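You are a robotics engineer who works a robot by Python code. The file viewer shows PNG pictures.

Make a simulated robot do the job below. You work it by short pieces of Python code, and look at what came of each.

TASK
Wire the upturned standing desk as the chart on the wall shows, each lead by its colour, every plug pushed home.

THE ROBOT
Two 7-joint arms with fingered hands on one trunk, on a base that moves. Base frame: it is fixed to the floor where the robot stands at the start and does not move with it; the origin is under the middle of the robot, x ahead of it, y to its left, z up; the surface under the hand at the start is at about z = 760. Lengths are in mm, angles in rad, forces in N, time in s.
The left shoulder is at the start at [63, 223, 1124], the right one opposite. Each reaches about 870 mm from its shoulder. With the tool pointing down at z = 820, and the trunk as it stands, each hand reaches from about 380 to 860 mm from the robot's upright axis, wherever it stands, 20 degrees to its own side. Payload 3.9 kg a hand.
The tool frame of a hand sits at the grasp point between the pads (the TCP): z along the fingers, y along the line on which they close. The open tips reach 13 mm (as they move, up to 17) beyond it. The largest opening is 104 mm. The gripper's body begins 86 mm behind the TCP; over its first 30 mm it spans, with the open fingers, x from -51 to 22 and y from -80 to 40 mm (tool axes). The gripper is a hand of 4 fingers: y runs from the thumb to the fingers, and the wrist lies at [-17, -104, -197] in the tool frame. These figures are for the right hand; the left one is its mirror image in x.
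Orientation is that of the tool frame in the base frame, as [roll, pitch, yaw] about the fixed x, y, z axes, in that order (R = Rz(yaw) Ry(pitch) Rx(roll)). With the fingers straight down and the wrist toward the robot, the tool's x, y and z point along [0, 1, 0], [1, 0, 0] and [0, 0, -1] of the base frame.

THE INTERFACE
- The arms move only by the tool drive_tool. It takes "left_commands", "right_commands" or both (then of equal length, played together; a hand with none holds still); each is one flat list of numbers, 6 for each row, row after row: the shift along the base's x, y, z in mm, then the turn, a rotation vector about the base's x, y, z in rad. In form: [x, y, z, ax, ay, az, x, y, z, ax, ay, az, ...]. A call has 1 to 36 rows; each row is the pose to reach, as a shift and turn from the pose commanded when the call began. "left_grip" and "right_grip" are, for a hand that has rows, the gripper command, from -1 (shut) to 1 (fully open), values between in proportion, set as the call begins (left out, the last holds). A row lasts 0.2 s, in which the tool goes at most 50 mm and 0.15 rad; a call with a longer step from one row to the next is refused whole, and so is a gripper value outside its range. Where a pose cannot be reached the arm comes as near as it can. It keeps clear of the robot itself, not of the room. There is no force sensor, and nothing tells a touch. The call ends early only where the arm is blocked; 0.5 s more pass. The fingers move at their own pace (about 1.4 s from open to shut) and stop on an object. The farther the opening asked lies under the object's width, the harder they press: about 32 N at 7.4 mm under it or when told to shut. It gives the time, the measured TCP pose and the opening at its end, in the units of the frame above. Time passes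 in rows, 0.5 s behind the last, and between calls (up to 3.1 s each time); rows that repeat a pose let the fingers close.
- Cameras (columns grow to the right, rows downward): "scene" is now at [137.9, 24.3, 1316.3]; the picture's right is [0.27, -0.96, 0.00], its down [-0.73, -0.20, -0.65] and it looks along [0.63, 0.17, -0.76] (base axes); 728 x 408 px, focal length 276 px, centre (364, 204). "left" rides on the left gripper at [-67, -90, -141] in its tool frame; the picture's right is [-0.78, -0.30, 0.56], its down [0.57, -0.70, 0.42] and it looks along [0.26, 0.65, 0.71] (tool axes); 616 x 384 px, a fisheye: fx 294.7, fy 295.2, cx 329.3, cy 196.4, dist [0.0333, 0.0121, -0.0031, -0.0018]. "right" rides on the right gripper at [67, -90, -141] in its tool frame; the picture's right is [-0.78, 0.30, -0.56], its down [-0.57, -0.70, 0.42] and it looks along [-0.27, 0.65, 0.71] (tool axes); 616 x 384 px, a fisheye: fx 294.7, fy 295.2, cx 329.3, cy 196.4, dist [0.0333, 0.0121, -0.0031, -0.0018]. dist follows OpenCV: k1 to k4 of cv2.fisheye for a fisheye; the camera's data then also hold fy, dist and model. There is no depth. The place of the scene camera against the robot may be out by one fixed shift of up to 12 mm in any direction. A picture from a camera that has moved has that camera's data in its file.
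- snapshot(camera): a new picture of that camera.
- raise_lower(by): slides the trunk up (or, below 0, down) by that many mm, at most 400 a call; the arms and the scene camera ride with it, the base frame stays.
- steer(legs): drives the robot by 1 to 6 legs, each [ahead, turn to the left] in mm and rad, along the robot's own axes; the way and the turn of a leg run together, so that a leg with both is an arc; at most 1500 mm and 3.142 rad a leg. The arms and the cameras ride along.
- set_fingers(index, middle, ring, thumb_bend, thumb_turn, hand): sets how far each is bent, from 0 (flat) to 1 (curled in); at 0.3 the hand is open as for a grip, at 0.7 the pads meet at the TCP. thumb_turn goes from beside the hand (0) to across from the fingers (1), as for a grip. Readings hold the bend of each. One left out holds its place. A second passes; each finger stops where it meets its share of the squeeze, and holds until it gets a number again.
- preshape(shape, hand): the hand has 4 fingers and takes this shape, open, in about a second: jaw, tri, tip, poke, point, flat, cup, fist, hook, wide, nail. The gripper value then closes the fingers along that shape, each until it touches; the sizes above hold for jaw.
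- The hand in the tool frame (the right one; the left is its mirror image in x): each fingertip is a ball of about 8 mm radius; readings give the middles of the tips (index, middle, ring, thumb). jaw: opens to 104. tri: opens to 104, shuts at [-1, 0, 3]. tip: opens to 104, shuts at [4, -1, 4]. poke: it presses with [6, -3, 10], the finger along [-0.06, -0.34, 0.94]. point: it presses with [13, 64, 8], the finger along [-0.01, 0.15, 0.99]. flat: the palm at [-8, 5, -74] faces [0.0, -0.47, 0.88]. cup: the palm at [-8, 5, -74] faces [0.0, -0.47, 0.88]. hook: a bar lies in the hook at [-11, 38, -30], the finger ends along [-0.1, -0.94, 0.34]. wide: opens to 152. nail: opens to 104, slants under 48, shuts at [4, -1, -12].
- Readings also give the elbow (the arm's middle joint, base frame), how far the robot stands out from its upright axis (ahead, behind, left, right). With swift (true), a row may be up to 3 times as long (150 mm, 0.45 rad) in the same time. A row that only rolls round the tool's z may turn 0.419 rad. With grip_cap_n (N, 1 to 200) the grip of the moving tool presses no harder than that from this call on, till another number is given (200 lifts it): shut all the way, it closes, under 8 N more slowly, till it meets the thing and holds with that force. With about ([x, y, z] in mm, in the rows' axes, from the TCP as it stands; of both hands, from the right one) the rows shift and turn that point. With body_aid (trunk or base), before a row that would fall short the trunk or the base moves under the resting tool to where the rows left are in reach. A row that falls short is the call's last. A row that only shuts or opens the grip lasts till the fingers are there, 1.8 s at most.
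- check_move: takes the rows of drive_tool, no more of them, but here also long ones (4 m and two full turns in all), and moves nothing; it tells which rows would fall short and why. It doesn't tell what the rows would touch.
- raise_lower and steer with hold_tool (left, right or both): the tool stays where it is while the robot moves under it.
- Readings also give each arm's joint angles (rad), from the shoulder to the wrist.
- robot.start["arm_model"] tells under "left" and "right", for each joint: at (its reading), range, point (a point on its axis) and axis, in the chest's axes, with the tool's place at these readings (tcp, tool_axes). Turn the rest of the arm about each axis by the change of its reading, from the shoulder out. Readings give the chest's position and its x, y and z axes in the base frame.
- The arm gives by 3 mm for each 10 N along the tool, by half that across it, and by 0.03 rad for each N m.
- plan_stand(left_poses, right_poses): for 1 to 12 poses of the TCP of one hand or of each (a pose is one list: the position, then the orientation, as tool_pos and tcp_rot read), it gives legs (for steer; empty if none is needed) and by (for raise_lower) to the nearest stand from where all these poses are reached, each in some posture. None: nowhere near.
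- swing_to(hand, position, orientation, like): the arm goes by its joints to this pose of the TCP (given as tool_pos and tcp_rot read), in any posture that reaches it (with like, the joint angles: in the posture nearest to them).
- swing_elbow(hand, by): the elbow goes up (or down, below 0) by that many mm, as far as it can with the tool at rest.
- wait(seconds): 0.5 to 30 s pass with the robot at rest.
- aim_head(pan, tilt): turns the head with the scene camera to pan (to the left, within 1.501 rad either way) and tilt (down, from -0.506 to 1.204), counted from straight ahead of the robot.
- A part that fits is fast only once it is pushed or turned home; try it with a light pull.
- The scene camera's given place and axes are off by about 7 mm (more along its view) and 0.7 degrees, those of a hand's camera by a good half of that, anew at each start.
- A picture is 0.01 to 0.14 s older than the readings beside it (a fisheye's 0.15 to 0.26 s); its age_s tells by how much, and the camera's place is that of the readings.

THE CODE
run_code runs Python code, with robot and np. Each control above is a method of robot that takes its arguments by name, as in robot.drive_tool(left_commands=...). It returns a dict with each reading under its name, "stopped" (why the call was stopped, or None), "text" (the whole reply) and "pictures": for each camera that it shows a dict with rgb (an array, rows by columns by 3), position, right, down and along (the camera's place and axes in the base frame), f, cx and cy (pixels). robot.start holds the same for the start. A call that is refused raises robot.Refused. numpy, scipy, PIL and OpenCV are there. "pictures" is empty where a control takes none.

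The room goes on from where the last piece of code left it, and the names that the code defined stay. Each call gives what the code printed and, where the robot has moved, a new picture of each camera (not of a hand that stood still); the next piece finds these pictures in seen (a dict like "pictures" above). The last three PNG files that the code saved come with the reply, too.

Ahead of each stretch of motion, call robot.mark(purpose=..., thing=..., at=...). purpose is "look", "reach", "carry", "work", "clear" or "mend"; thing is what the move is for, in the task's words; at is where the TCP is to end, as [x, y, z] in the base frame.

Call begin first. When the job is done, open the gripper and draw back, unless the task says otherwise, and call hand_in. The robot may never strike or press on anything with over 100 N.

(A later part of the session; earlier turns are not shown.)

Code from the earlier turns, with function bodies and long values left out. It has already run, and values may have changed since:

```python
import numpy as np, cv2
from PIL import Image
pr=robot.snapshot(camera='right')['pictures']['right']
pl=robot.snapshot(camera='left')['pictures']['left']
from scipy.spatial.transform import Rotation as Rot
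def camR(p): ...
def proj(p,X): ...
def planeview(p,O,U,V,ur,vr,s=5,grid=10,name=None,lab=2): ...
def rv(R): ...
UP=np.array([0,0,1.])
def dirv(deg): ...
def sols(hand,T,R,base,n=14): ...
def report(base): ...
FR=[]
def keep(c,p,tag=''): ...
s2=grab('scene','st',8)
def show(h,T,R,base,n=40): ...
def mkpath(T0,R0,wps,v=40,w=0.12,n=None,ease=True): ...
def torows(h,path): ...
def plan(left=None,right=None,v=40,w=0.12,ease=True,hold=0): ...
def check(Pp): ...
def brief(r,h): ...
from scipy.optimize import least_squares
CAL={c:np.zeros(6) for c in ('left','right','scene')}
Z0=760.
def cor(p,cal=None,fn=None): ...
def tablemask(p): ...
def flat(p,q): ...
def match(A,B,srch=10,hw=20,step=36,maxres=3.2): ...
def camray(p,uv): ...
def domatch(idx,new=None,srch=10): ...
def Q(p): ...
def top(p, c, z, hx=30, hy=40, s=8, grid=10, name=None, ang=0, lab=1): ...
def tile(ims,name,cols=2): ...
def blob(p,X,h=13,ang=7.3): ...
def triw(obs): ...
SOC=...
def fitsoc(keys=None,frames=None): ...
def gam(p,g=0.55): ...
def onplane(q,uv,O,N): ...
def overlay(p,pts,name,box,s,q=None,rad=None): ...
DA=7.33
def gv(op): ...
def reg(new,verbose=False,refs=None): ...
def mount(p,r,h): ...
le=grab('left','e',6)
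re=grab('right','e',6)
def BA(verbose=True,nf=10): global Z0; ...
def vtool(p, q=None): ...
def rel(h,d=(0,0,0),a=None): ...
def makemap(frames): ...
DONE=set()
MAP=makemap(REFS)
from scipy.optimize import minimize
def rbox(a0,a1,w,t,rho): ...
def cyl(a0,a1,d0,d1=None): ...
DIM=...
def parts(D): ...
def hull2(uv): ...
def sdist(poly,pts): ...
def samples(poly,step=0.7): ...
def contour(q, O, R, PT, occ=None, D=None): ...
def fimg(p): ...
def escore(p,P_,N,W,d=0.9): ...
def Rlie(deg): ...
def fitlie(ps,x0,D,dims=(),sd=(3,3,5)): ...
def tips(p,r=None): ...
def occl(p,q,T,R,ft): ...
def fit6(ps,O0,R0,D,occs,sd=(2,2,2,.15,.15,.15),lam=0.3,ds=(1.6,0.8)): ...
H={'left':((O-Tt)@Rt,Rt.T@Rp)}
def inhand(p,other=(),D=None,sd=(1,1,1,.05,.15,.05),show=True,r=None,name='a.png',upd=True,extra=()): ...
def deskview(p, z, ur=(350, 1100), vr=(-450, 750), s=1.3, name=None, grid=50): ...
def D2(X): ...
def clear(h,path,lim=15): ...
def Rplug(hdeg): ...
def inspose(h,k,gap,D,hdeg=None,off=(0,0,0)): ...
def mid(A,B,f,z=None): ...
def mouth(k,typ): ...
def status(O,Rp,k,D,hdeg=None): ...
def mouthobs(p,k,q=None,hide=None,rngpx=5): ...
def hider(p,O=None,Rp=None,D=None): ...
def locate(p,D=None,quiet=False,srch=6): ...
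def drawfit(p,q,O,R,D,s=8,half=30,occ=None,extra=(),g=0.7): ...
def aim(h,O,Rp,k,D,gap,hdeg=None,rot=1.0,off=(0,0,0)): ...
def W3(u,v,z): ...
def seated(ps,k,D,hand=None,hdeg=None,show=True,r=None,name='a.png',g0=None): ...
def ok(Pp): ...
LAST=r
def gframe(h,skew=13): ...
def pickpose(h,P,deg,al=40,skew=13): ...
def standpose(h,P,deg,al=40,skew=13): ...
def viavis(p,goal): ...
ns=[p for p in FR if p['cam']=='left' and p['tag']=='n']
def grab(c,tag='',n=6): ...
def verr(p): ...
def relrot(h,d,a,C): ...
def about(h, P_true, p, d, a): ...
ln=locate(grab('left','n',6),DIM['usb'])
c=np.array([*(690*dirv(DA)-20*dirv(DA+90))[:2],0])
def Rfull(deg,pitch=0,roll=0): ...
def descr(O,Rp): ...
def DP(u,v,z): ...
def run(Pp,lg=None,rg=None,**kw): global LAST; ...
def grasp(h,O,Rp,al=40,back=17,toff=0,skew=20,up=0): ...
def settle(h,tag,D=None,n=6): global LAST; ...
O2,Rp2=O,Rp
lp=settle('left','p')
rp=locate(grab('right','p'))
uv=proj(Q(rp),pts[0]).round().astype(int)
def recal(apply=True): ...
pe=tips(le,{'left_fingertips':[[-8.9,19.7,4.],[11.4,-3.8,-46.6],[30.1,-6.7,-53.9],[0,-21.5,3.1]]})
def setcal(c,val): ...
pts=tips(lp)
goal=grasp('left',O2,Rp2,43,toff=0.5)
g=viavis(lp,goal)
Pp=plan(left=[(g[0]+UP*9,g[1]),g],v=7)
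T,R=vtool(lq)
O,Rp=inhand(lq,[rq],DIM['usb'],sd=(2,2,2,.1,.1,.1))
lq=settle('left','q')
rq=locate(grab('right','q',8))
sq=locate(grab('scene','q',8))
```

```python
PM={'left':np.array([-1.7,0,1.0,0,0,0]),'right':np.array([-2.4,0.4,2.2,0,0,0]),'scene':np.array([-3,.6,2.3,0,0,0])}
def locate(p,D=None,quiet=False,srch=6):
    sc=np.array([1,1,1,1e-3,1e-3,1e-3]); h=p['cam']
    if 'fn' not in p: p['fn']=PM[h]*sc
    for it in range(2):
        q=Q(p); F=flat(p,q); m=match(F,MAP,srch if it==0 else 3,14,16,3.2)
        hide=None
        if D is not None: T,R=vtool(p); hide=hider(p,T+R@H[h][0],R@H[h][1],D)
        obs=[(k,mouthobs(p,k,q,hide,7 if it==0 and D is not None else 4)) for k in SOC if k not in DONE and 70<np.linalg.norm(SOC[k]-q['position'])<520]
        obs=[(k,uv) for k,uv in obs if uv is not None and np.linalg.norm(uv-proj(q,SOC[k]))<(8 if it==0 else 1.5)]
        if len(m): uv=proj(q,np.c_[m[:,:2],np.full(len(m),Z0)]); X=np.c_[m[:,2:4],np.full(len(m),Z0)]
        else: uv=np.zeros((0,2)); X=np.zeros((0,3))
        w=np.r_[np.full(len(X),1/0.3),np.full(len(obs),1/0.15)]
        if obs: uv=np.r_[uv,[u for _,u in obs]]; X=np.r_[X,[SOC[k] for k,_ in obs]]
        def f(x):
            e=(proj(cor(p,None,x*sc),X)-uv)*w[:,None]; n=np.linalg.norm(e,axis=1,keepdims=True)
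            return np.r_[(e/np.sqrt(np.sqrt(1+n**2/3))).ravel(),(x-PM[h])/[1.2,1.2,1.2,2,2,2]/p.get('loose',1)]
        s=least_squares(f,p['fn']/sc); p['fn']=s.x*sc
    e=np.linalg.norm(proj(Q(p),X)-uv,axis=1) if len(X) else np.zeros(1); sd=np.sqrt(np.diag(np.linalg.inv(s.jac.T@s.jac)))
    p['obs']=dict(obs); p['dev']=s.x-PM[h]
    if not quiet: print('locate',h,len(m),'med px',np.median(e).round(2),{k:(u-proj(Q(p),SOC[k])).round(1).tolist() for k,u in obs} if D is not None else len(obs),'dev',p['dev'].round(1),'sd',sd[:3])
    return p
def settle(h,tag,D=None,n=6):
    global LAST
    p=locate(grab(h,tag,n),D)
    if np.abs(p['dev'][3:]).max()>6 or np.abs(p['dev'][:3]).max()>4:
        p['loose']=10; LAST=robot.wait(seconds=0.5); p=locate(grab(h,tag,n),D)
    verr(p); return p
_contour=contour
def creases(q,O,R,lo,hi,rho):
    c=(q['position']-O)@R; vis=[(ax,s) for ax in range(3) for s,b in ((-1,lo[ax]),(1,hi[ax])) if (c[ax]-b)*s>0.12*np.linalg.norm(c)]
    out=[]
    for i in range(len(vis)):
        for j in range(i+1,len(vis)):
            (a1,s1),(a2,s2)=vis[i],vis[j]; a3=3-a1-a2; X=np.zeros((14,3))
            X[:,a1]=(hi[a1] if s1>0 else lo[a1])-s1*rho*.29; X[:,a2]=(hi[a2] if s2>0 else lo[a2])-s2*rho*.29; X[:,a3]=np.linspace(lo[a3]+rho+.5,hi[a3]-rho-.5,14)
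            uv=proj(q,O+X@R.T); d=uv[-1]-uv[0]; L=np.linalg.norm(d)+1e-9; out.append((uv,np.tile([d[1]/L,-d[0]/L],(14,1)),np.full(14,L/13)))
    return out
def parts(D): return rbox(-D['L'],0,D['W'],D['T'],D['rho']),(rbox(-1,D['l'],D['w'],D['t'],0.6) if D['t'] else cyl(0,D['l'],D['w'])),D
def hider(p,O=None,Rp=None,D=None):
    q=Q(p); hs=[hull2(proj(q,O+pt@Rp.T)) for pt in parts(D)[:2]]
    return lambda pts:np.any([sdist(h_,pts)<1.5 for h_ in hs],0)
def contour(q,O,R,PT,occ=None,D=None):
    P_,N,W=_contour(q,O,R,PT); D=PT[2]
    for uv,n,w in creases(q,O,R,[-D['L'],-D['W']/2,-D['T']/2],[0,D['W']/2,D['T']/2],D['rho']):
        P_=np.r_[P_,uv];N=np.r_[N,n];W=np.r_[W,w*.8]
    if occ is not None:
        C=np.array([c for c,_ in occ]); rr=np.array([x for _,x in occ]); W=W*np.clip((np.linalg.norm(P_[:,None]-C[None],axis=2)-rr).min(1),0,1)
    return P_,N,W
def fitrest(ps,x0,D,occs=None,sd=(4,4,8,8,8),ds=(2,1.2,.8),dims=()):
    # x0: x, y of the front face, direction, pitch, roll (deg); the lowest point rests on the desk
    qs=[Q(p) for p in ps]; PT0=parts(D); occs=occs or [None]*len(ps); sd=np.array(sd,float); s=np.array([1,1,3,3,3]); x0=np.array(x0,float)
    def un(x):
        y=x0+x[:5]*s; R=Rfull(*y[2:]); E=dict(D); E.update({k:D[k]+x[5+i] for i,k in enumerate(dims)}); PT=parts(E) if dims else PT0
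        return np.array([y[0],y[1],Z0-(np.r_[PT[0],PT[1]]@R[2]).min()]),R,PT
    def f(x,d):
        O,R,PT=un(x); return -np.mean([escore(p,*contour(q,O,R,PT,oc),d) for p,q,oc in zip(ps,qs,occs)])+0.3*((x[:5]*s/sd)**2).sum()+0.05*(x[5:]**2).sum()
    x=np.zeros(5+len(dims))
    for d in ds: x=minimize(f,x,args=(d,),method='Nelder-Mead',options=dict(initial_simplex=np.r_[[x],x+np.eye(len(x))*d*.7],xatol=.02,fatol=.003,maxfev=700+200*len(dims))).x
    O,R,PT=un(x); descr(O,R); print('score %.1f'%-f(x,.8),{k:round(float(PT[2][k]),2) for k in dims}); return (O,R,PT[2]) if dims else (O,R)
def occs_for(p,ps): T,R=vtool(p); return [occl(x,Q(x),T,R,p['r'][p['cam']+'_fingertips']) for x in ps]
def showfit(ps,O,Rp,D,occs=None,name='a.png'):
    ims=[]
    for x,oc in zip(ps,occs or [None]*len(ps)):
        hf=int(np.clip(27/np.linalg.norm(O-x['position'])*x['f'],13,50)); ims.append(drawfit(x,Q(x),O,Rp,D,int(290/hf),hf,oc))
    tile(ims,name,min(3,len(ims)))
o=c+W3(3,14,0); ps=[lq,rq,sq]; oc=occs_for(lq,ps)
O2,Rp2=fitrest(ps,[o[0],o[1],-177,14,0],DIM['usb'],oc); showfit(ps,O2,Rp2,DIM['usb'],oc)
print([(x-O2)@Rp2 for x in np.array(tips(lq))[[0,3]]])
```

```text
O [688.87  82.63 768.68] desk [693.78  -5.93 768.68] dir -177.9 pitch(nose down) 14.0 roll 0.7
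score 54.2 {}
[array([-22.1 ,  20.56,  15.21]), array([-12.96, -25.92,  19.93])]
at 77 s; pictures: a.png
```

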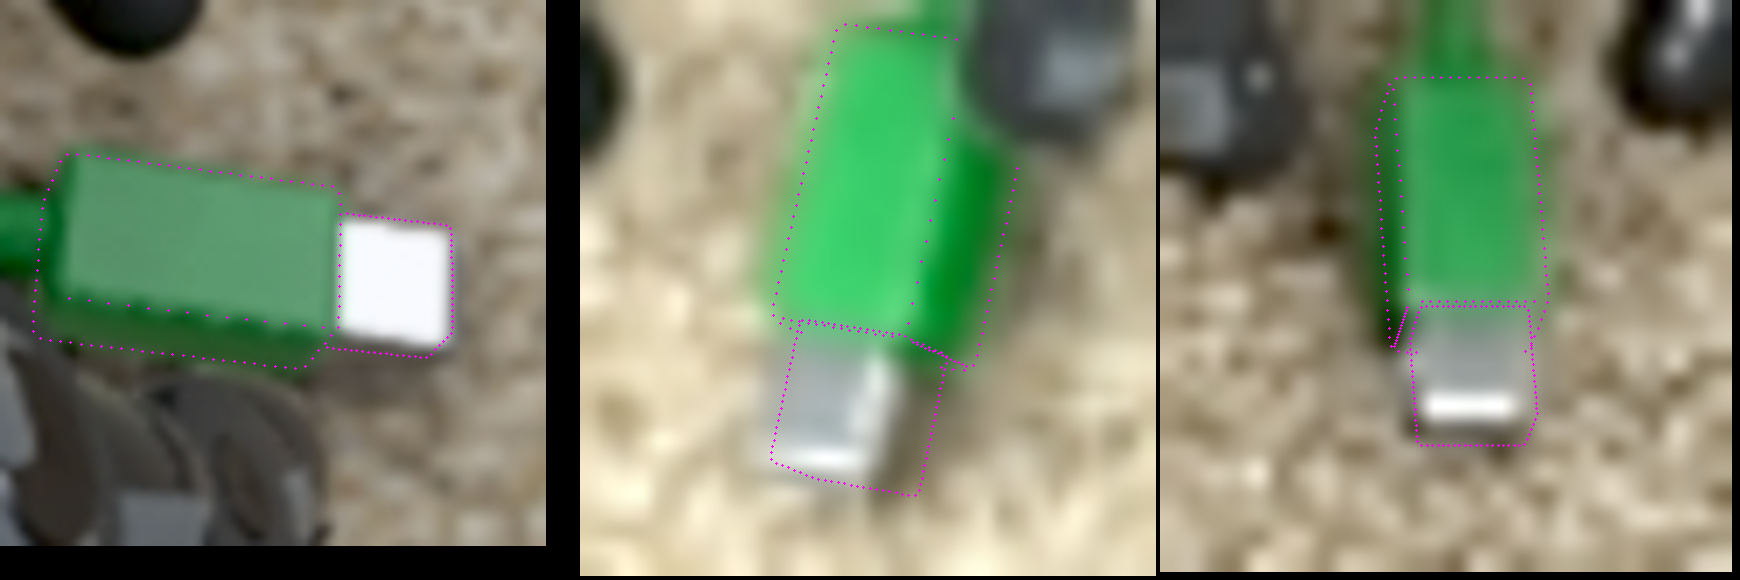

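```python
goal=grasp('left',O2,Rp2,43,toff=0,skew=14); g=viavis(lq,goal); clear('left',[goal],10)
Pp=plan(left=[(g[0]+UP*10,g[1]),g],v=7,w=0.08); assert ok(Pp); r=run(Pp,lg=gv(26))
r=run(plan(left=[rel('left')],hold=1),lg=-1,grip_cap_n=8)
lq=settle('left','q'); rq=locate(grab('right','q'))
T,R=vtool(lq); H['left']=((O2-T)@R,R.T@Rp2)
O,Rp=inhand(lq,[rq],DIM['usb'],sd=(2,2,2,.1,.1,.1)); descr(O,Rp)
```

```text
clear left [(5.8, ('ringPIP', 'CONTROL'), 0)]
left pos [711.9  83.4 772.1] err [ 0.3  -2.37 -1.25] rot err mrad [ 1. -2.  6.] open 28.0 idx [-8.8 21.   3.9] thumb [ -0.2 -22.4   2.7] elbow [530.3, 433.5, 947.4] q [0.904, 0.632, -0.733, 1.361, 1.651, -1.312, -0.222] chest z 1066.4
left pos [711.6  83.8 772.8] err [-0.   -1.97 -0.55] rot err mrad [ 1. -2.  6.] open 7.2 idx [-8.2 12.4  4.8] thumb [  1.7 -13.8   3.8] elbow [530.3, 433.5, 947.4] q [0.906, 0.632, -0.733, 1.361, 1.651, -1.312, -0.22] chest z 1066.4
locate left 300 med px 0.13 3 dev [-1.9  0.3  1.2 -1.5 -0.7 -0.5] sd [0.07 0.05 0.08]
vis-cmd (u,v,z) [-2.16 -2.54  1.38] rot mrad [ 1.4 -1.2  6. ]
locate right 333 med px 0.04 3 dev [ 1.  -0.3  0.5 -0.7  0.2 -0.1] sd [0.18 0.15 0.15]
score 49.7 moved in hand [-0.65 -0.48 -0.18] [ 4.93 -6.54 -3.  ] pads [array([-15.11,  14.42,   1.57]), array([-16.23, -13.58,   2.1 ])]
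O [689.53  83.13 768.66] desk [694.5   -5.52 768.66] dir 178.7 pitch(nose down) 7.6 roll 5.0
at 87 s; pictures: scene, left, a.png
```

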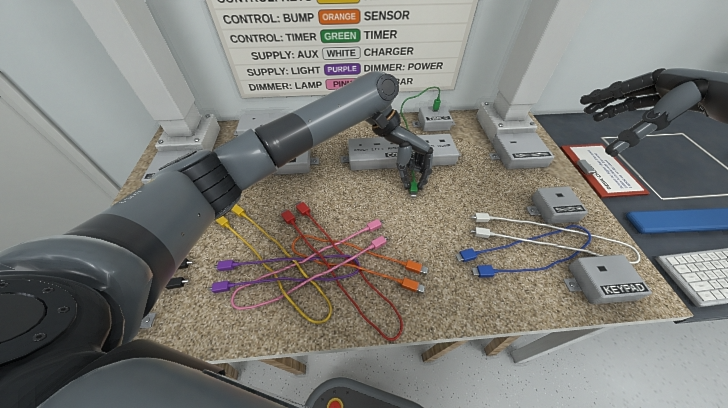

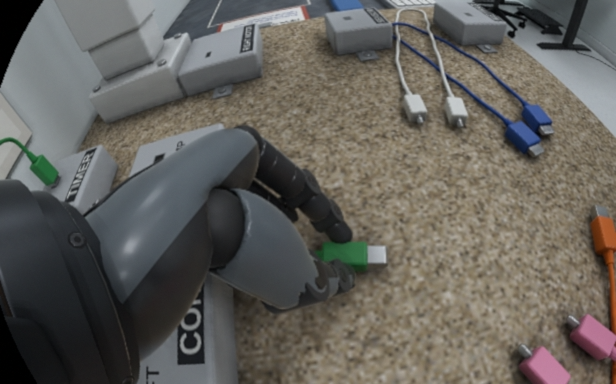

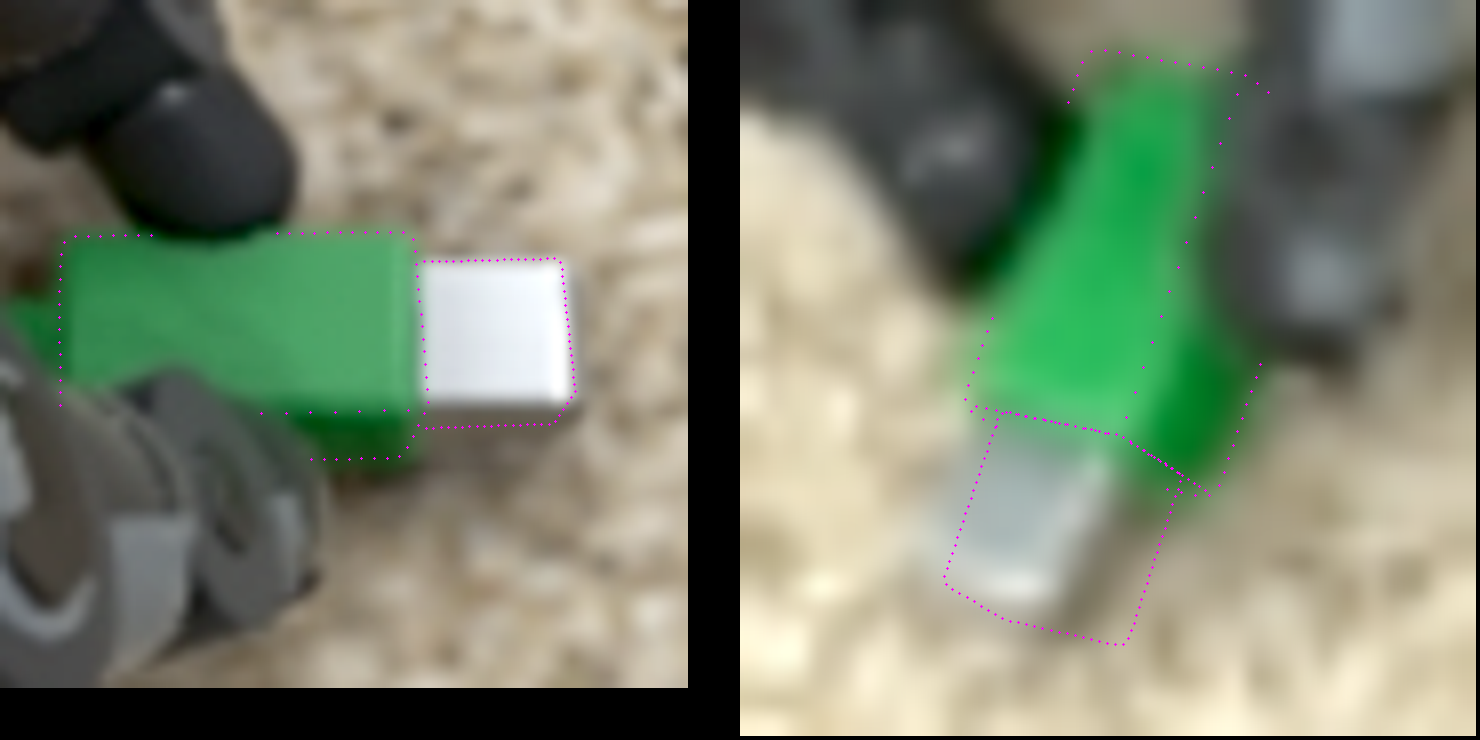

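```python
def carry(h,k,D,gap=9,hdeg=None,zc=880,lift=25,v=32,w=0.13,cap=16,via=None,off=None,go=True):
    tg=inspose(h,k,gap,D,hdeg); tg=(tg[0]-(PM[h][:3] if off is None else off),tg[1])
    A=rel(h,[0,0,lift]); wps=[A]+(via if via is not None else [mid(A,tg,0.25,zc),mid(A,tg,0.8,max(zc,tg[0][2]+25))])+[(tg[0]+UP*12,tg[1]),tg]
    Pp=plan(**{h:wps},v=v,w=w,hold=1); print('rows',len(Pp[h])); clear(h,Pp[h][1:]+[inspose(h,k,-7,D,hdeg)],12)
    return Pp
robot.mark(purpose="carry",thing="green lead, second plug to CONTROL: TIMER",at=[833,88,835])
Pp=carry('left','CTIMER',DIM['usb'],zc=860); assert ok(Pp)
r=run({'left':Pp['left'][:2]}); 
r=run({'left':Pp['left'][2:]},grip_cap_n=16)
p=settle('left','r',DIM['usb']); rr=locate(grab('right','r'))
O,Rp=inhand(p,[rr],DIM['usb'],sd=(1.5,1.5,1.5,.1,.15,.1),extra=mouth('CTIMER','usb')); status(O,Rp,'CTIMER',DIM['usb'])
```

```text
rows 15
clear left []
left pos [720.8  85.2 815.5] err [ 0.79 -0.66 -0.19] rot err mrad [-1. -1.  7.] open 7.1 idx [-8.2 12.4  4.8] thumb [  2.5 -12.9   3.1] elbow [530.3, 446.4, 960.1] q [0.929, 0.693, -0.71, 1.482, 1.6, -1.304, -0.145] chest z 1066.4
left pos [830.7  86.5 838.1] err [-0.44 -0.65 -0.96] rot err mrad [-0. -1.  3.] open 6.3 idx [-8.3 11.1  3.5] thumb [  2.7 -13.1   3. ] elbow [490.1, 470.9, 902.3] q [0.689, 0.696, -0.939, 1.723, -0.154, -0.784, 0.314] chest z 1066.6
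locate left 56 med px 0.09 {'RIGHT': [-0.0, -0.2], 'KEYS': [-0.0, -0.3], 'BUMP': [-0.1, -0.4], 'RMOT': [0.1, 0.2]} dev [-0.1 -1.4  0.   1.6  0.6  0.6] sd [0.08 0.07 0.1 ]
vis-cmd (u,v,z) [-1.11 -2.14  1.44] rot mrad [-0.5  2.2  3.6]
locate right 292 med px 0.04 3 dev [ 1.  -0.4  0.5 -0.7  0.1 -0.1] sd [0.2  0.21 0.16]
score 45.5 moved in hand [-0.43 -1.32 -1.54] [ 2.93 -7.09 -7.34] pads [array([-16.17,  12.8 ,   5.71]), array([-14.96, -13.75,   6.24])]
tip - socket (u,v,z) [ 0.62  0.5  10.05] tilt about (u,v,z) deg [ 7.3   7.23 -2.74]
at 91 s; pictures: scene, left, a.png
```

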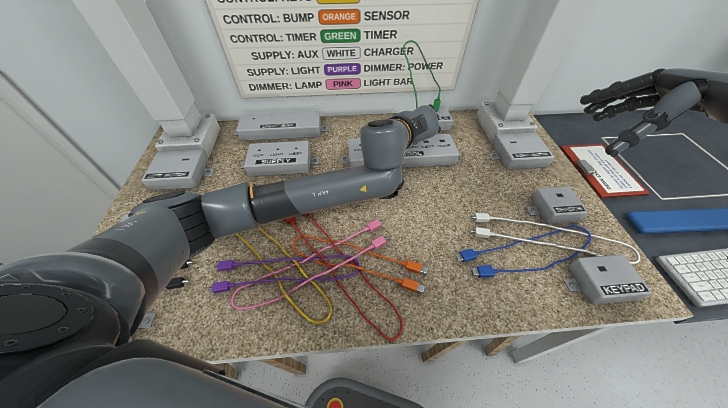

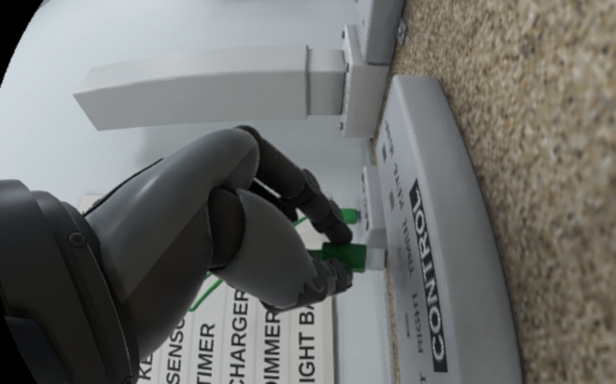

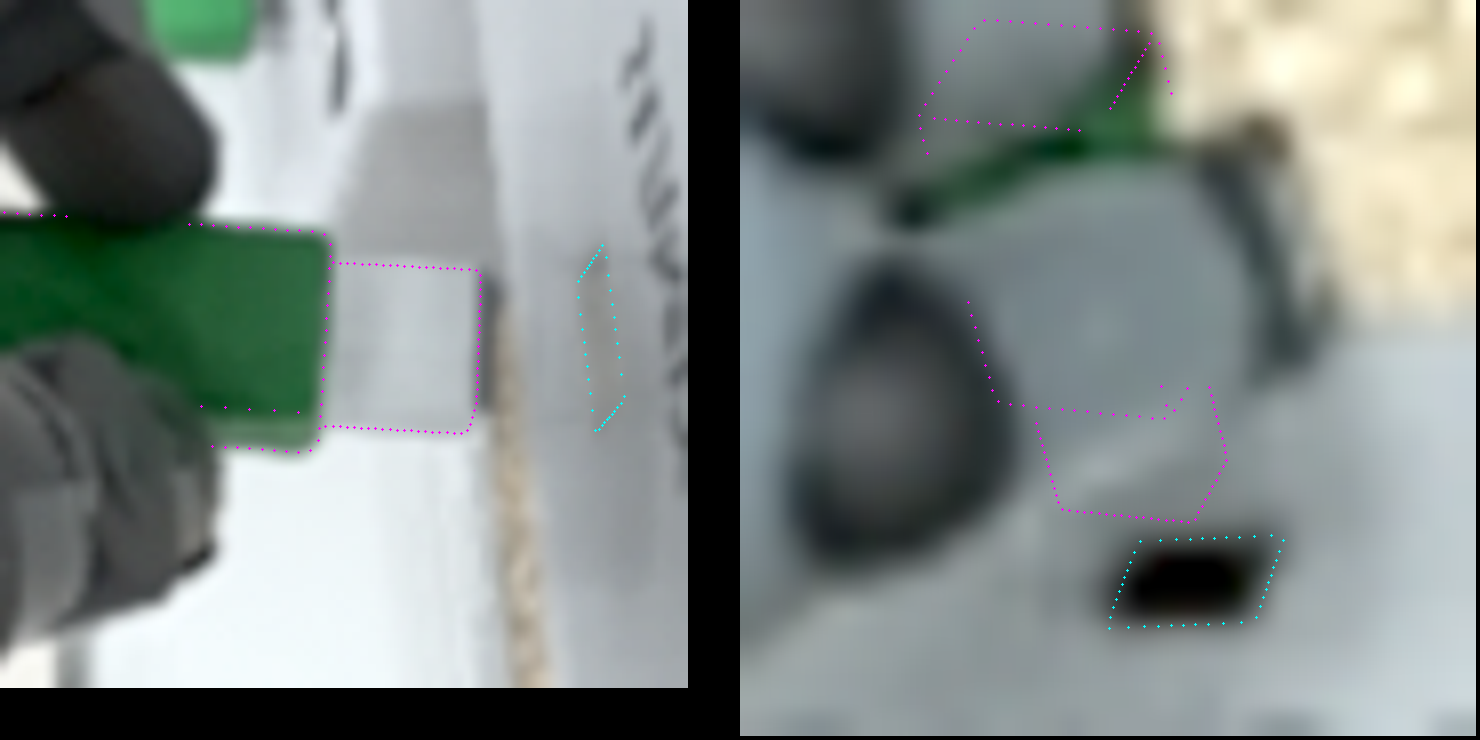

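```python
PAD={'left':np.array([[-15.1,14.4,1.6],[-16.2,-13.6,2.1]])}
def inhand2(p,D,other=(),extra=(),name='a.png',sp=8,upd=True,mid_sd=(1.5,.45,.8),dif_sd=1.2,show=True,oweight=0.5):
    h=p['cam']; T,R=vtool(p); ft=p['r'][h+'_fingertips']; ps=[p]+list(other); qs=[Q(x) for x in ps]; occs=[occl(x,q,T,R,ft) for x,q in zip(ps,qs)]
    pads=np.array([T+R@np.array(ft[i]) for i in (0,3)]); P0_=PAD[h]; R0=R@H[h][1]; PT=parts(D); wts=[1]+[oweight]*len(other)
    # start: turn the old pose so the pad line matches, keep the pads' middle
    d0=R0@(P0_[0]-P0_[1]); d1=pads[0]-pads[1]; ax=np.cross(d0,d1)/np.linalg.norm(d0)/np.linalg.norm(d1); R1=Rot.from_rotvec(ax).as_matrix()@R0; C=pads.mean(0)
    def un(x): Rp=R1@Rot.from_rotvec(x[3:]/20).as_matrix(); return C-Rp@(P0_.mean(0)+x[:3]),Rp
    def f(x,d):
        O,Rp=un(x); s=sum(w*escore(x_,*contour(q,O,Rp,PT,oc),d) for w,x_,q,oc in zip(wts,ps,qs,occs))
        return -s+0.3*(((x[:3]/mid_sd)**2).sum()+((x[[3,5]]/20*27/dif_sd)**2).sum()+(np.degrees(x[4]/20)/sp)**2)
    best=[]
    for pt in (-sp,0,sp):
        x=np.zeros(6); x[4]=np.radians(pt)*20
        for d in (1.8,0.8): x=minimize(f,x,args=(d,),method='Nelder-Mead',options=dict(initial_simplex=np.r_[[x],x+np.eye(6)*d*.6],xatol=.02,fatol=.003,maxfev=600)).x
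        best.append((f(x,.8),x))
    print('starts',[(round(-b[0],2),round(np.degrees(b[1][4]/20),1)) for b in best]); x=min(best,key=lambda b:b[0])[1]; O,Rp=un(x)
    print('pads',(pads-O)@Rp,'turn in hand',np.degrees(rv(R0.T@Rp)))
    if upd: H[h]=((O-T)@R,R.T@Rp)
    if show:
        ims=[]
        for x_,oc in zip(ps,occs):
            hf=int(np.clip(27/np.linalg.norm(O-x_['position'])*x_['f'],14,50)); ims.append(drawfit(x_,Q(x_),O,Rp,D,int(380/hf),hf,oc,extra))
        tile(ims,name,min(2,len(ims)))
    return O,Rp
T,R=vtool(lq); O_,Rp_,_=fit6([lq,rq],np.array([689.53,83.13,768.66]),Rfull(178.7,7.6,5),DIM['usb'],occs_for(lq,[lq,rq])); H['left']=((O_-T)@R,R.T@Rp_)
O,Rp=inhand2(p,DIM['usb'],extra=mouth('CTIMER','usb')); status(O,Rp,'CTIMER',DIM['usb'])
```

```text
starts [(np.float64(55.95), np.float64(2.1)), (np.float64(55.78), np.float64(4.0)), (np.float64(55.78), np.float64(4.0))]
pads [[-15.64  14.01   1.93]
 [-15.25 -12.57   2.61]] turn in hand [-4.22  2.08 -4.69]
tip - socket (u,v,z) [-0.23  0.89 10.69] tilt about (u,v,z) deg [ 5.52  1.46 -3.15]
at 91 s; pictures: a.png
```

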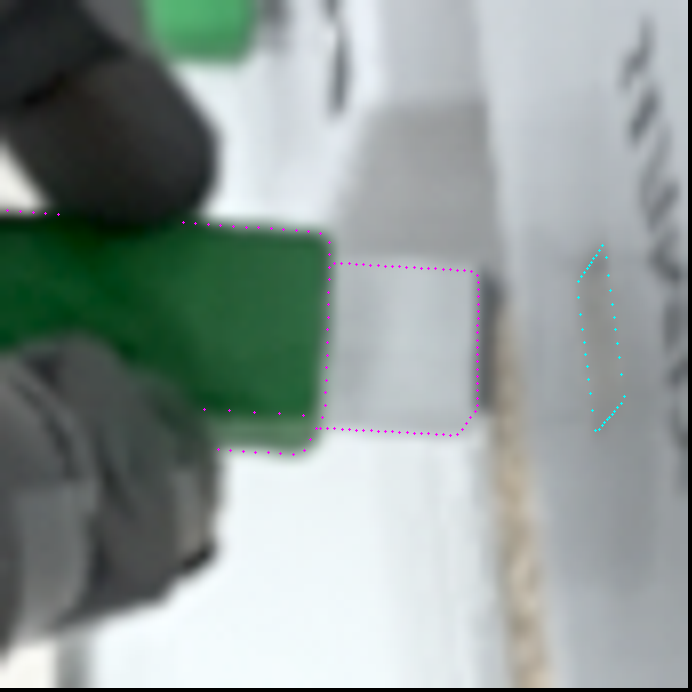

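```python
D=DIM['usb']
Pp=plan(left=[aim('left',O,Rp,'CTIMER',D,3.0)],v=4,w=0.05,hold=1); clear('left',Pp['left'],15); assert ok(Pp); r=run(Pp)
p=settle('left','r',D); rr=locate(grab('right','r',8))
O,Rp=inhand2(p,D,extra=mouth('CTIMER','usb'),sp=3); status(O,Rp,'CTIMER',D)
Image.fromarray(drawfit(rr,Q(rr),O,Rp,D,22,16,None,mouth('CTIMER','usb'))).save('b.png')
```

```text
clear left []
left pos [830.5  88.1 830.2] err [ 0.14 -0.86 -1.1 ] rot err mrad [ 1. -2. -0.] open 6.3 idx [-8.3 11.1  3.5] thumb [  2.7 -13.1   3. ] elbow [471.0, 468.1, 882.7] q [0.602, 0.632, -0.885, 1.681, -0.349, -0.745, 0.44] chest z 1066.6
locate left 54 med px 0.09 {'RIGHT': [-0.1, 0.8], 'BUMP': [-0.1, -0.3]} dev [-0.4 -1.   1.5 -0.2  0.6  0.9] sd [0.08 0.06 0.09]
vis-cmd (u,v,z) [-0.53 -1.86  1.17] rot mrad [ 0.4 -0.7  1.2]
locate right 275 med px 0.03 3 dev [ 1.  -0.1  0.5 -1.   0.1 -0.1] sd [0.2  0.24 0.16]
starts [(np.float64(55.14), np.float64(0.7)), (np.float64(55.17), np.float64(1.9)), (np.float64(55.17), np.float64(1.9))]
pads [[-15.8   13.92   2.17]
 [-15.59 -12.66   2.95]] turn in hand [0.2  2.02 0.33]
tip - socket (u,v,z) [ 1.86 -0.04  2.42] tilt about (u,v,z) deg [-0.27 -2.2  -0.33]
at 93 s; pictures: scene, left, a.png, b.png
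```

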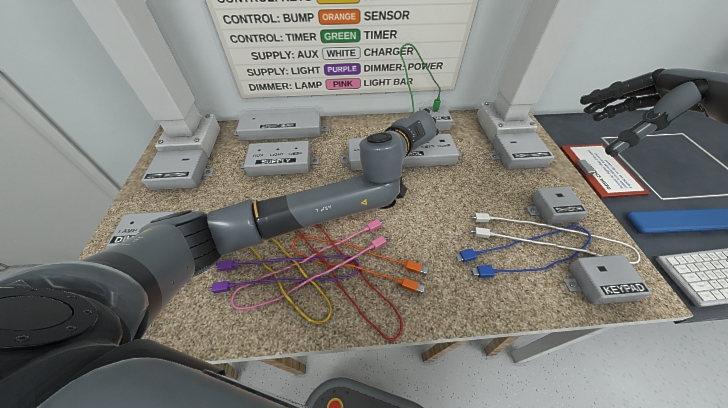

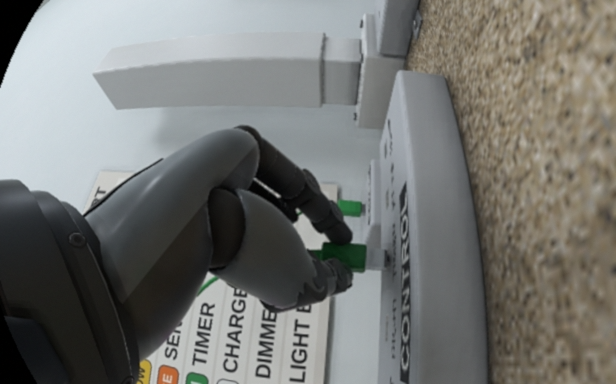

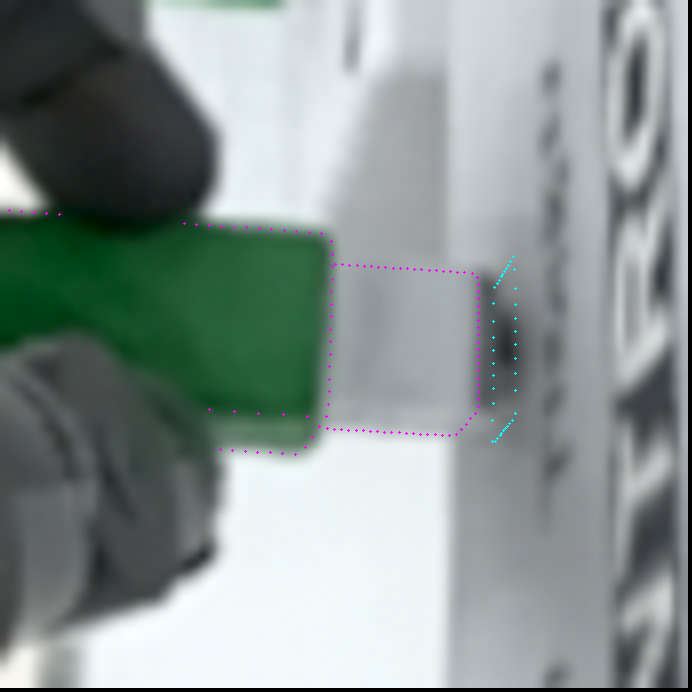

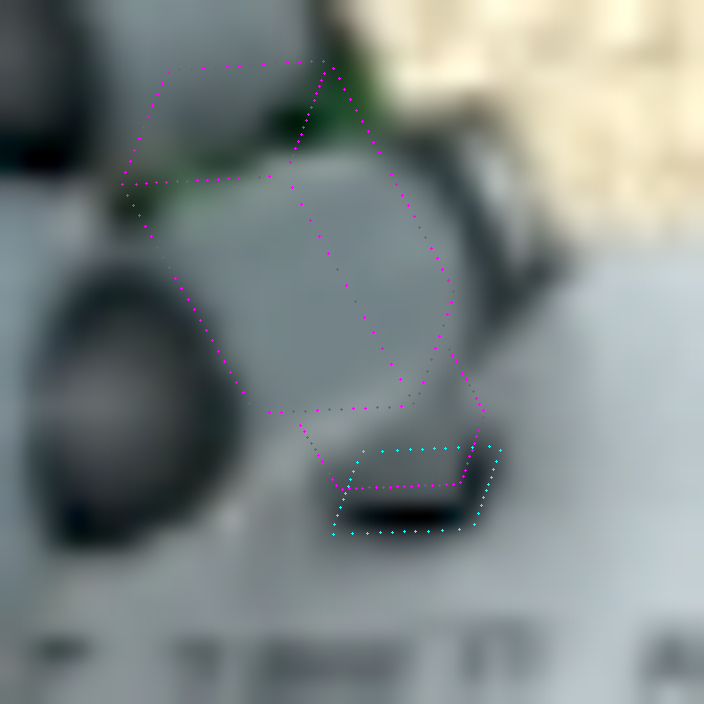

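```python
robot.mark(purpose="work",thing="green plug into CONTROL: TIMER",at=[830,88,818])
Pp=plan(left=[rel('left',W3(-1.1,-0.3,-0.5)),rel('left',W3(-0.8,-0.3,-7.5))],v=2.2,hold=1); assert ok(Pp); r=run(Pp)
p=settle('left','r',D)
O,Rp,gap=seated([p],'CTIMER',D,'left')
```

```text
left pos [830.3  86.6 825.6] err [ 0.69 -1.97  1.8 ] rot err mrad [ 3. -5.  0.] open 6.4 idx [-8.3 11.1  3.5] thumb [  3.  -12.3   2.7] elbow [469.5, 464.3, 878.0] q [0.592, 0.623, -0.885, 1.67, -0.374, -0.735, 0.449] chest z 1066.6
locate left 56 med px 0.08 {} dev [ 0.3 -0.8  1.4  1.7  1.   1.8] sd [0.09 0.06 0.09]
vis-cmd (u,v,z) [-1.25 -2.17  4.14] rot mrad [ 0.4 -5.2  1.1]
CTIMER GAP body-box 10.12 offset [ 0.05 -0.08] lean about u,v,z [ 2.46  0.86 -0.32] score 67
 pads [array([-15.88,  13.25,   3.3 ]), array([-15.08, -12.73,   3.95])]
at 94 s; pictures: scene, left, a.png
```

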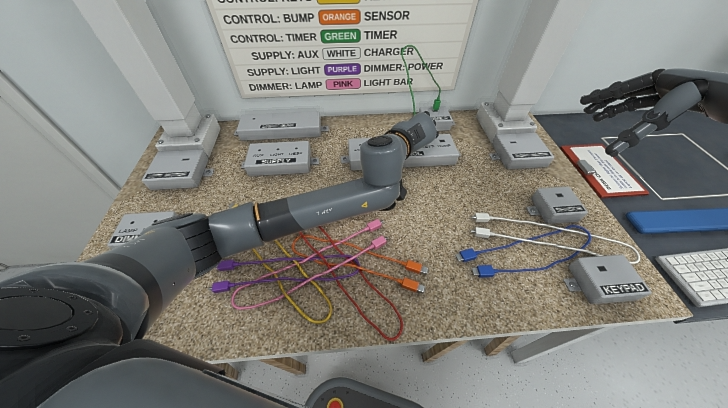

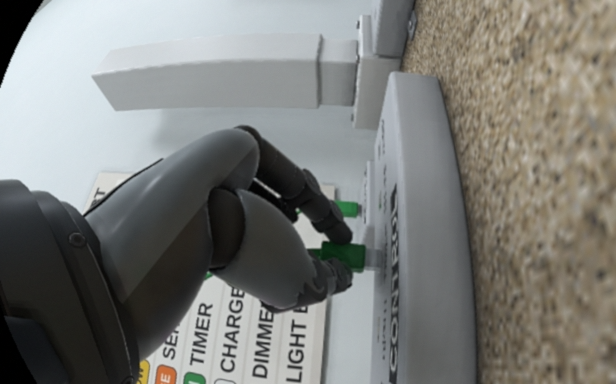

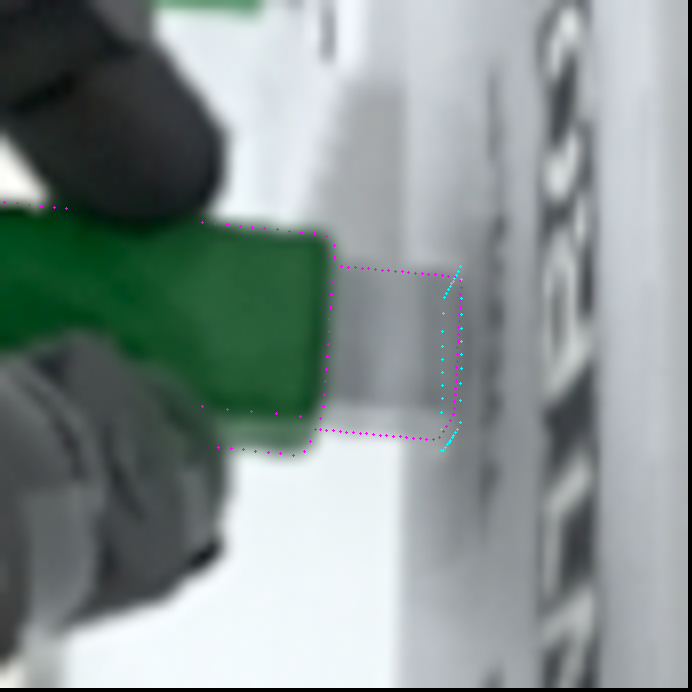

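```python
Pp=plan(left=[rel('left',W3(0.2,0.6,-2)),rel('left',W3(0.3,0.7,-8))],v=2.5,hold=1); assert ok(Pp); r=run(Pp)
p=settle('left','r',D)
O,Rp,gap=seated([p],'CTIMER',D,'left')
```

```text
left pos [829.1  87.8 820.9] err [-0.71 -1.5   5.1 ] rot err mrad [  0. -10.  -3.] open 6.7 idx [-8.9 11.7  4.2] thumb [  3.  -12.3   2.7] elbow [466.0, 463.4, 874.0] q [0.588, 0.627, -0.895, 1.66, -0.398, -0.723, 0.476] chest z 1065.4
locate left 57 med px 0.11 {} dev [-0.2 -0.6  0.3 -1.   1.   0.4] sd [0.08 0.06 0.08]
vis-cmd (u,v,z) [-2.81 -2.53  7.36] rot mrad [-1.5 -9.  -0.7]
CTIMER GAP body-box 6.28 offset [-0.11 -0.15] lean about u,v,z [ 2.59 -0.77  0.98] score 64
 pads [array([-14.5 ,  13.77,   3.65]), array([-14.19, -13.06,   4.07])]
at 96 s; pictures: scene, left, a.png
```

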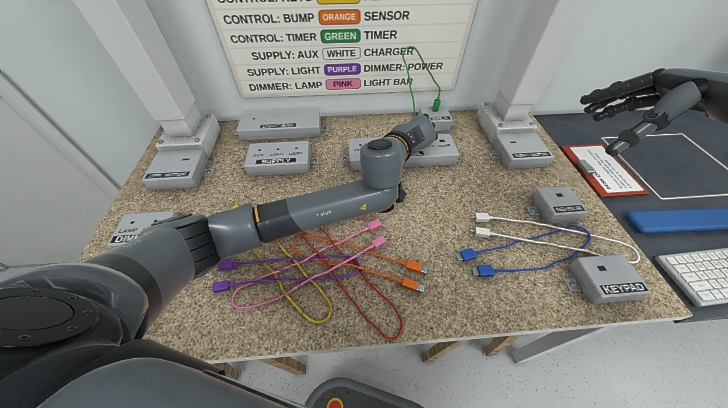

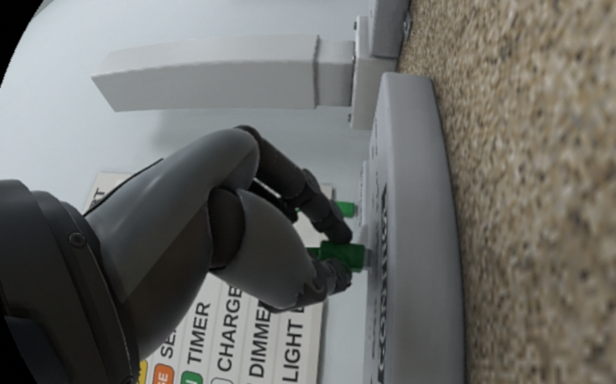

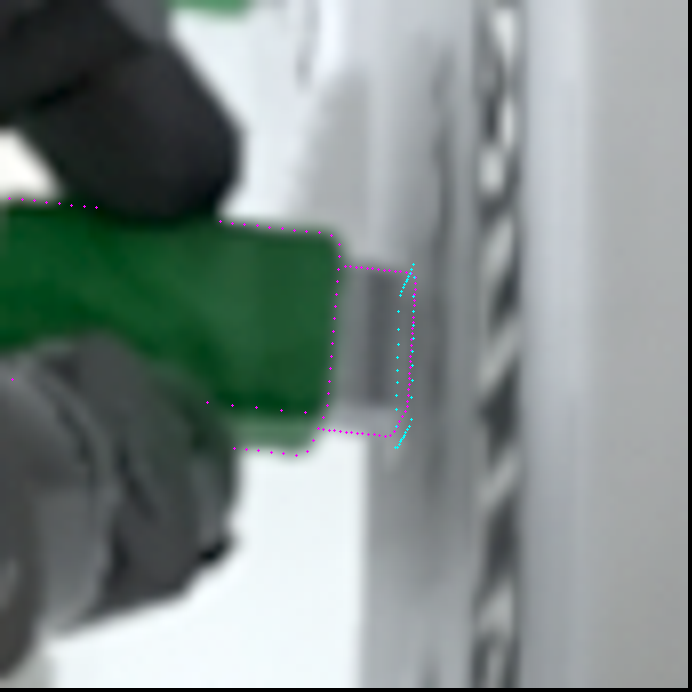

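```python
rs=[x for x in FR if x['tag']=='r' and x['cam']=='left']
def side(p,k,s=16,du=-4,half=14): return planeview(Q(gam(p,0.6)),SOC[k]+du*dirv(DA),-dirv(DA+90),-UP,(-half,half),(-16,6),s,2,None,2)
tile([side(rs[-1],'CTIMER'),side(rs[-2],'CTIMER'),side(rs[-3],'CTIMER'),side(rs[-1],'TIMER'),side(rs[-3],'TIMER'),side(ln,'TIMER'),side(ns[-1],'TIMER'),side(ns[0],'TIMER'),side(ns[3],'TIMER')],'a.png',3)
```

```text
at 96 s; pictures: a.png
```

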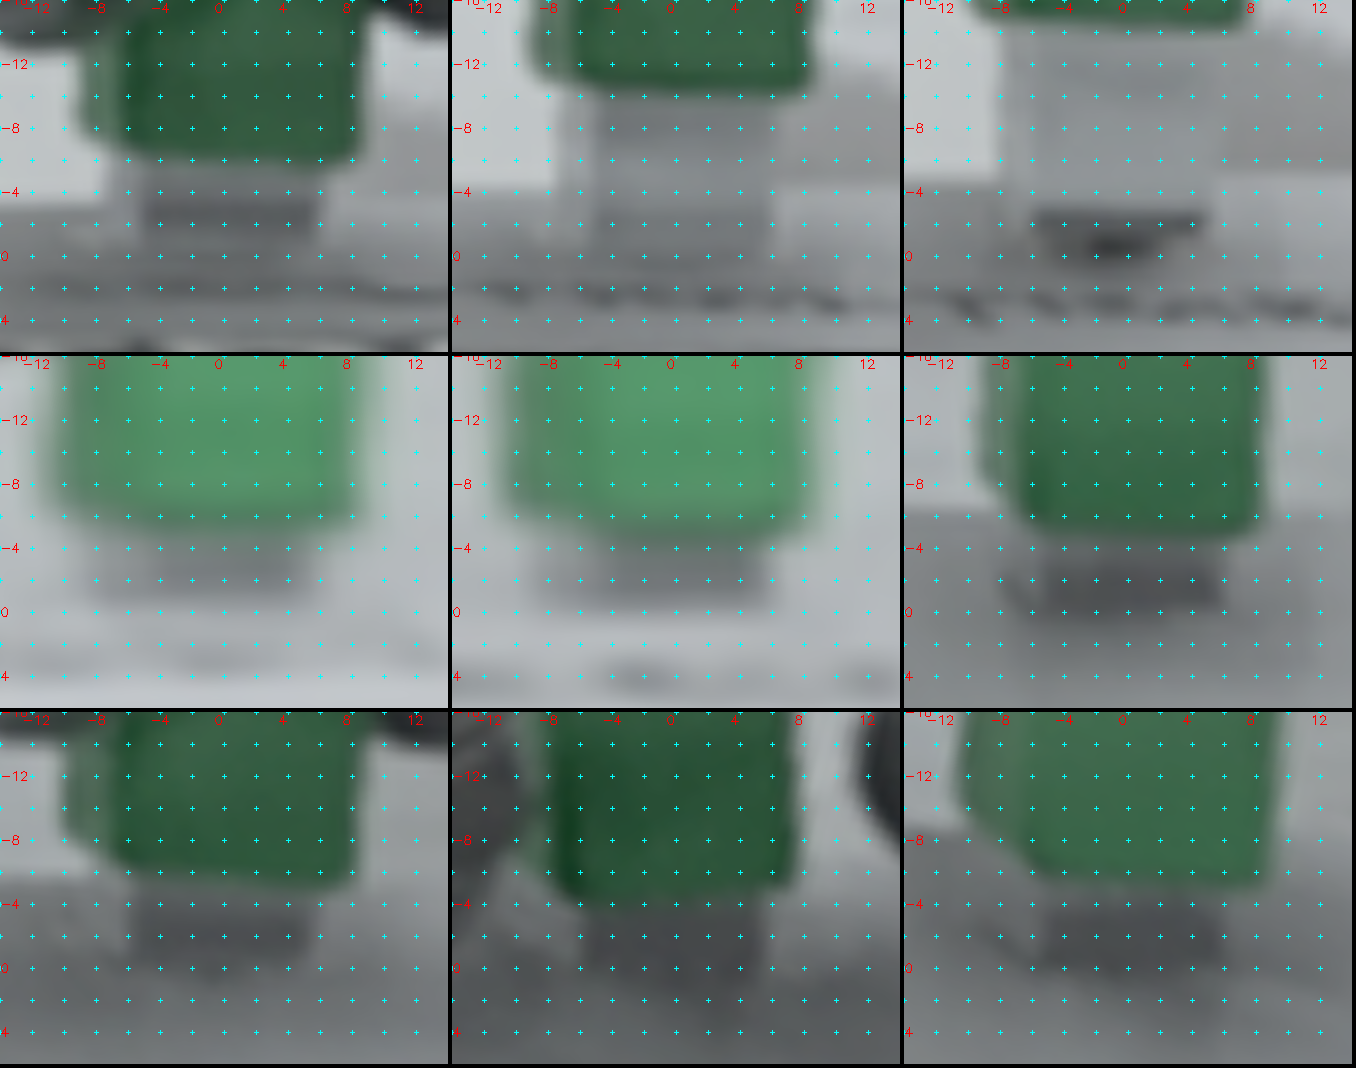

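```python
Pp=plan(left=[rel('left',W3(-1.0,0,10))],v=4,hold=1); r=run(Pp)
p=settle('left','r',D)
O,Rp,gap=seated([p],'CTIMER',D,'left')
tile([side(rs[-1],'CTIMER'),side(p,'CTIMER')],'b.png')
```

```text
left pos [830.   87.4 822.5] err [ 1.18 -1.77 -3.3 ] rot err mrad [ 3.  2. -2.] open 6.5 idx [-8.7 10.8  3.9] thumb [  2.5 -13.    2.7] elbow [471.1, 467.2, 876.9] q [0.597, 0.635, -0.897, 1.676, -0.365, -0.738, 0.457] chest z 1066.0
locate left 56 med px 0.1 {} dev [-0.7 -1.6 -0.7  0.2 -1.2  1.7] sd [0.09 0.06 0.09]
vis-cmd (u,v,z) [-1.02 -1.75 -1.49] rot mrad [ 3.1  0.1 -0.2]
CTIMER GAP body-box 5.65 offset [0.04 0.05] lean about u,v,z [0.86 0.31 0.31] score 64
 pads [array([-15.68,  12.91,   3.64]), array([-15.69, -13.41,   4.45])]
at 97 s; pictures: scene, a.png, b.png
```

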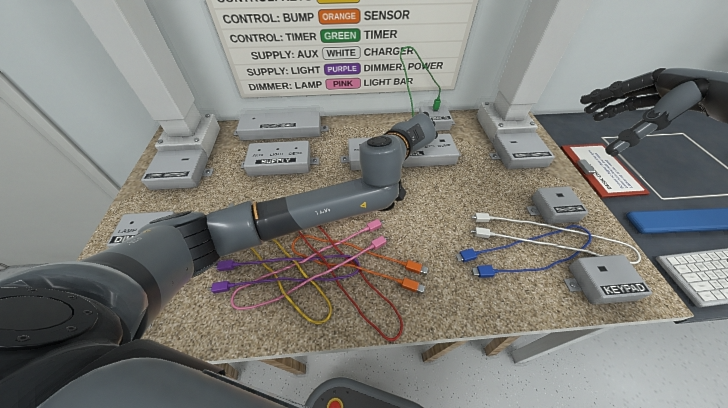

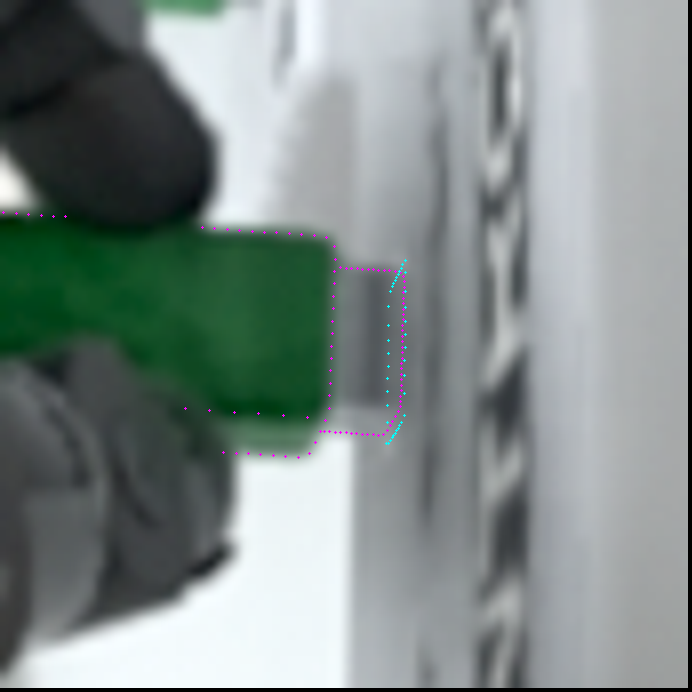

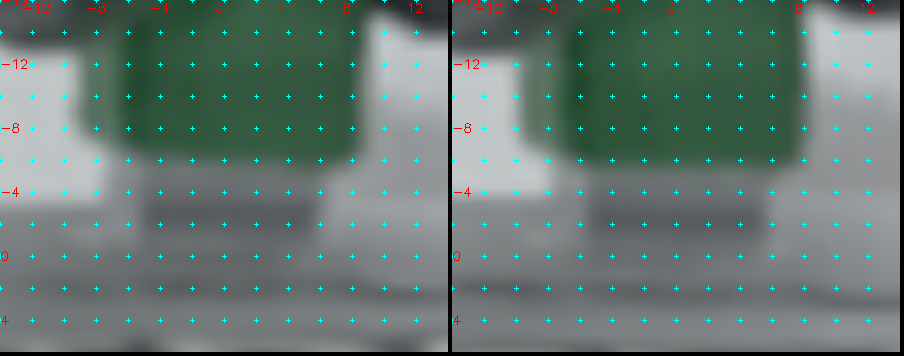

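```python
robot.mark(purpose="clear",thing="green plug in CONTROL: TIMER",at=[790,84,860])
r=run(plan(left=[rel('left',W3(0,0,-2.3))]),lg=gv(30))
DONE.add('CTIMER')
r=run(plan(left=[rel('left',W3(-22,0,16)),rel('left',W3(-60,10,60))],v=22,hold=1))
p=settle('left','s'); seated([p],'CTIMER',D,'left',name='c.png')
c2=DP(520,190,0)
tile([top(x,c2,766,110,170,4.5,grid=0,ang=DA) for x in (s2,pr)],'a.png',1)
Image.fromarray(top(pl,c2,766,110,170,4.5,grid=0,ang=DA)).save('b.png')
```

```text
left pos [828.9  87.2 820. ] err [ 0.08 -1.97 -3.5 ] rot err mrad [ 2. -2.  1.] open 30.8 idx [-9.6 22.7  4.6] thumb [ -0.1 -24.    3.3] elbow [468.5, 466.8, 875.3] q [0.592, 0.63, -0.895, 1.67, -0.379, -0.735, 0.464] chest z 1066.2
left pos [768.3  89.5 880.8] err [ 0.26 -1.93 -2.7 ] rot err mrad [ 1. -2.  1.] open 30.9 idx [-9.6 22.7  4.6] thumb [ -0.1 -24.    3.3] elbow [467.8, 486.8, 884.1] q [0.581, 0.703, -0.89, 1.981, -0.278, -0.972, 0.37] chest z 1066.3
locate left 135 med px 0.1 4 dev [-0.2 -0.4 -0.3  0.9  1.6  3. ] sd [0.08 0.08 0.09]
vis-cmd (u,v,z) [-1.15 -2.68 -0.24] rot mrad [ 2.2 -1.4  2. ]
CTIMER GAP body-box 5.66 offset [0.02 0.  ] lean about u,v,z [ 0.07  1.29 -0.53] score 62
 pads [array([-76.3 ,  15.72,  62.22]), array([-67.03, -30.39,  70.03])]
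Traceback (most recent call last):
  File "code80", line 8, in <module>
    tile([top(x,c2,766,110,170,4.5,grid=0,ang=DA) for x in (s2,pr)],'a.png',1)
          ~~~^^^^^^^^^^^^^^^^^^^^^^^^^^^^^^^^^^^^
  File "code17", line 7, in top
    return planeview(Q(p),[c[0],c[1],z],-dirv(ang+90),-dirv(ang),(-hy,hy),(-hx,hx),s,grid,name,lab)
                     ~^^^
  File "code17", line 4, in Q
    def Q(p): return cor(p,None,p.get('fn'))
                     ~~~^^^^^^^^^^^^^^^^^^^^
  File "code16", line 6, in cor
    c=CAL[p['cam']] if cal is None else cal
          ~^^^^^^^
KeyError: 'cam'
at 100 s; pictures: scene, left, c.png
```

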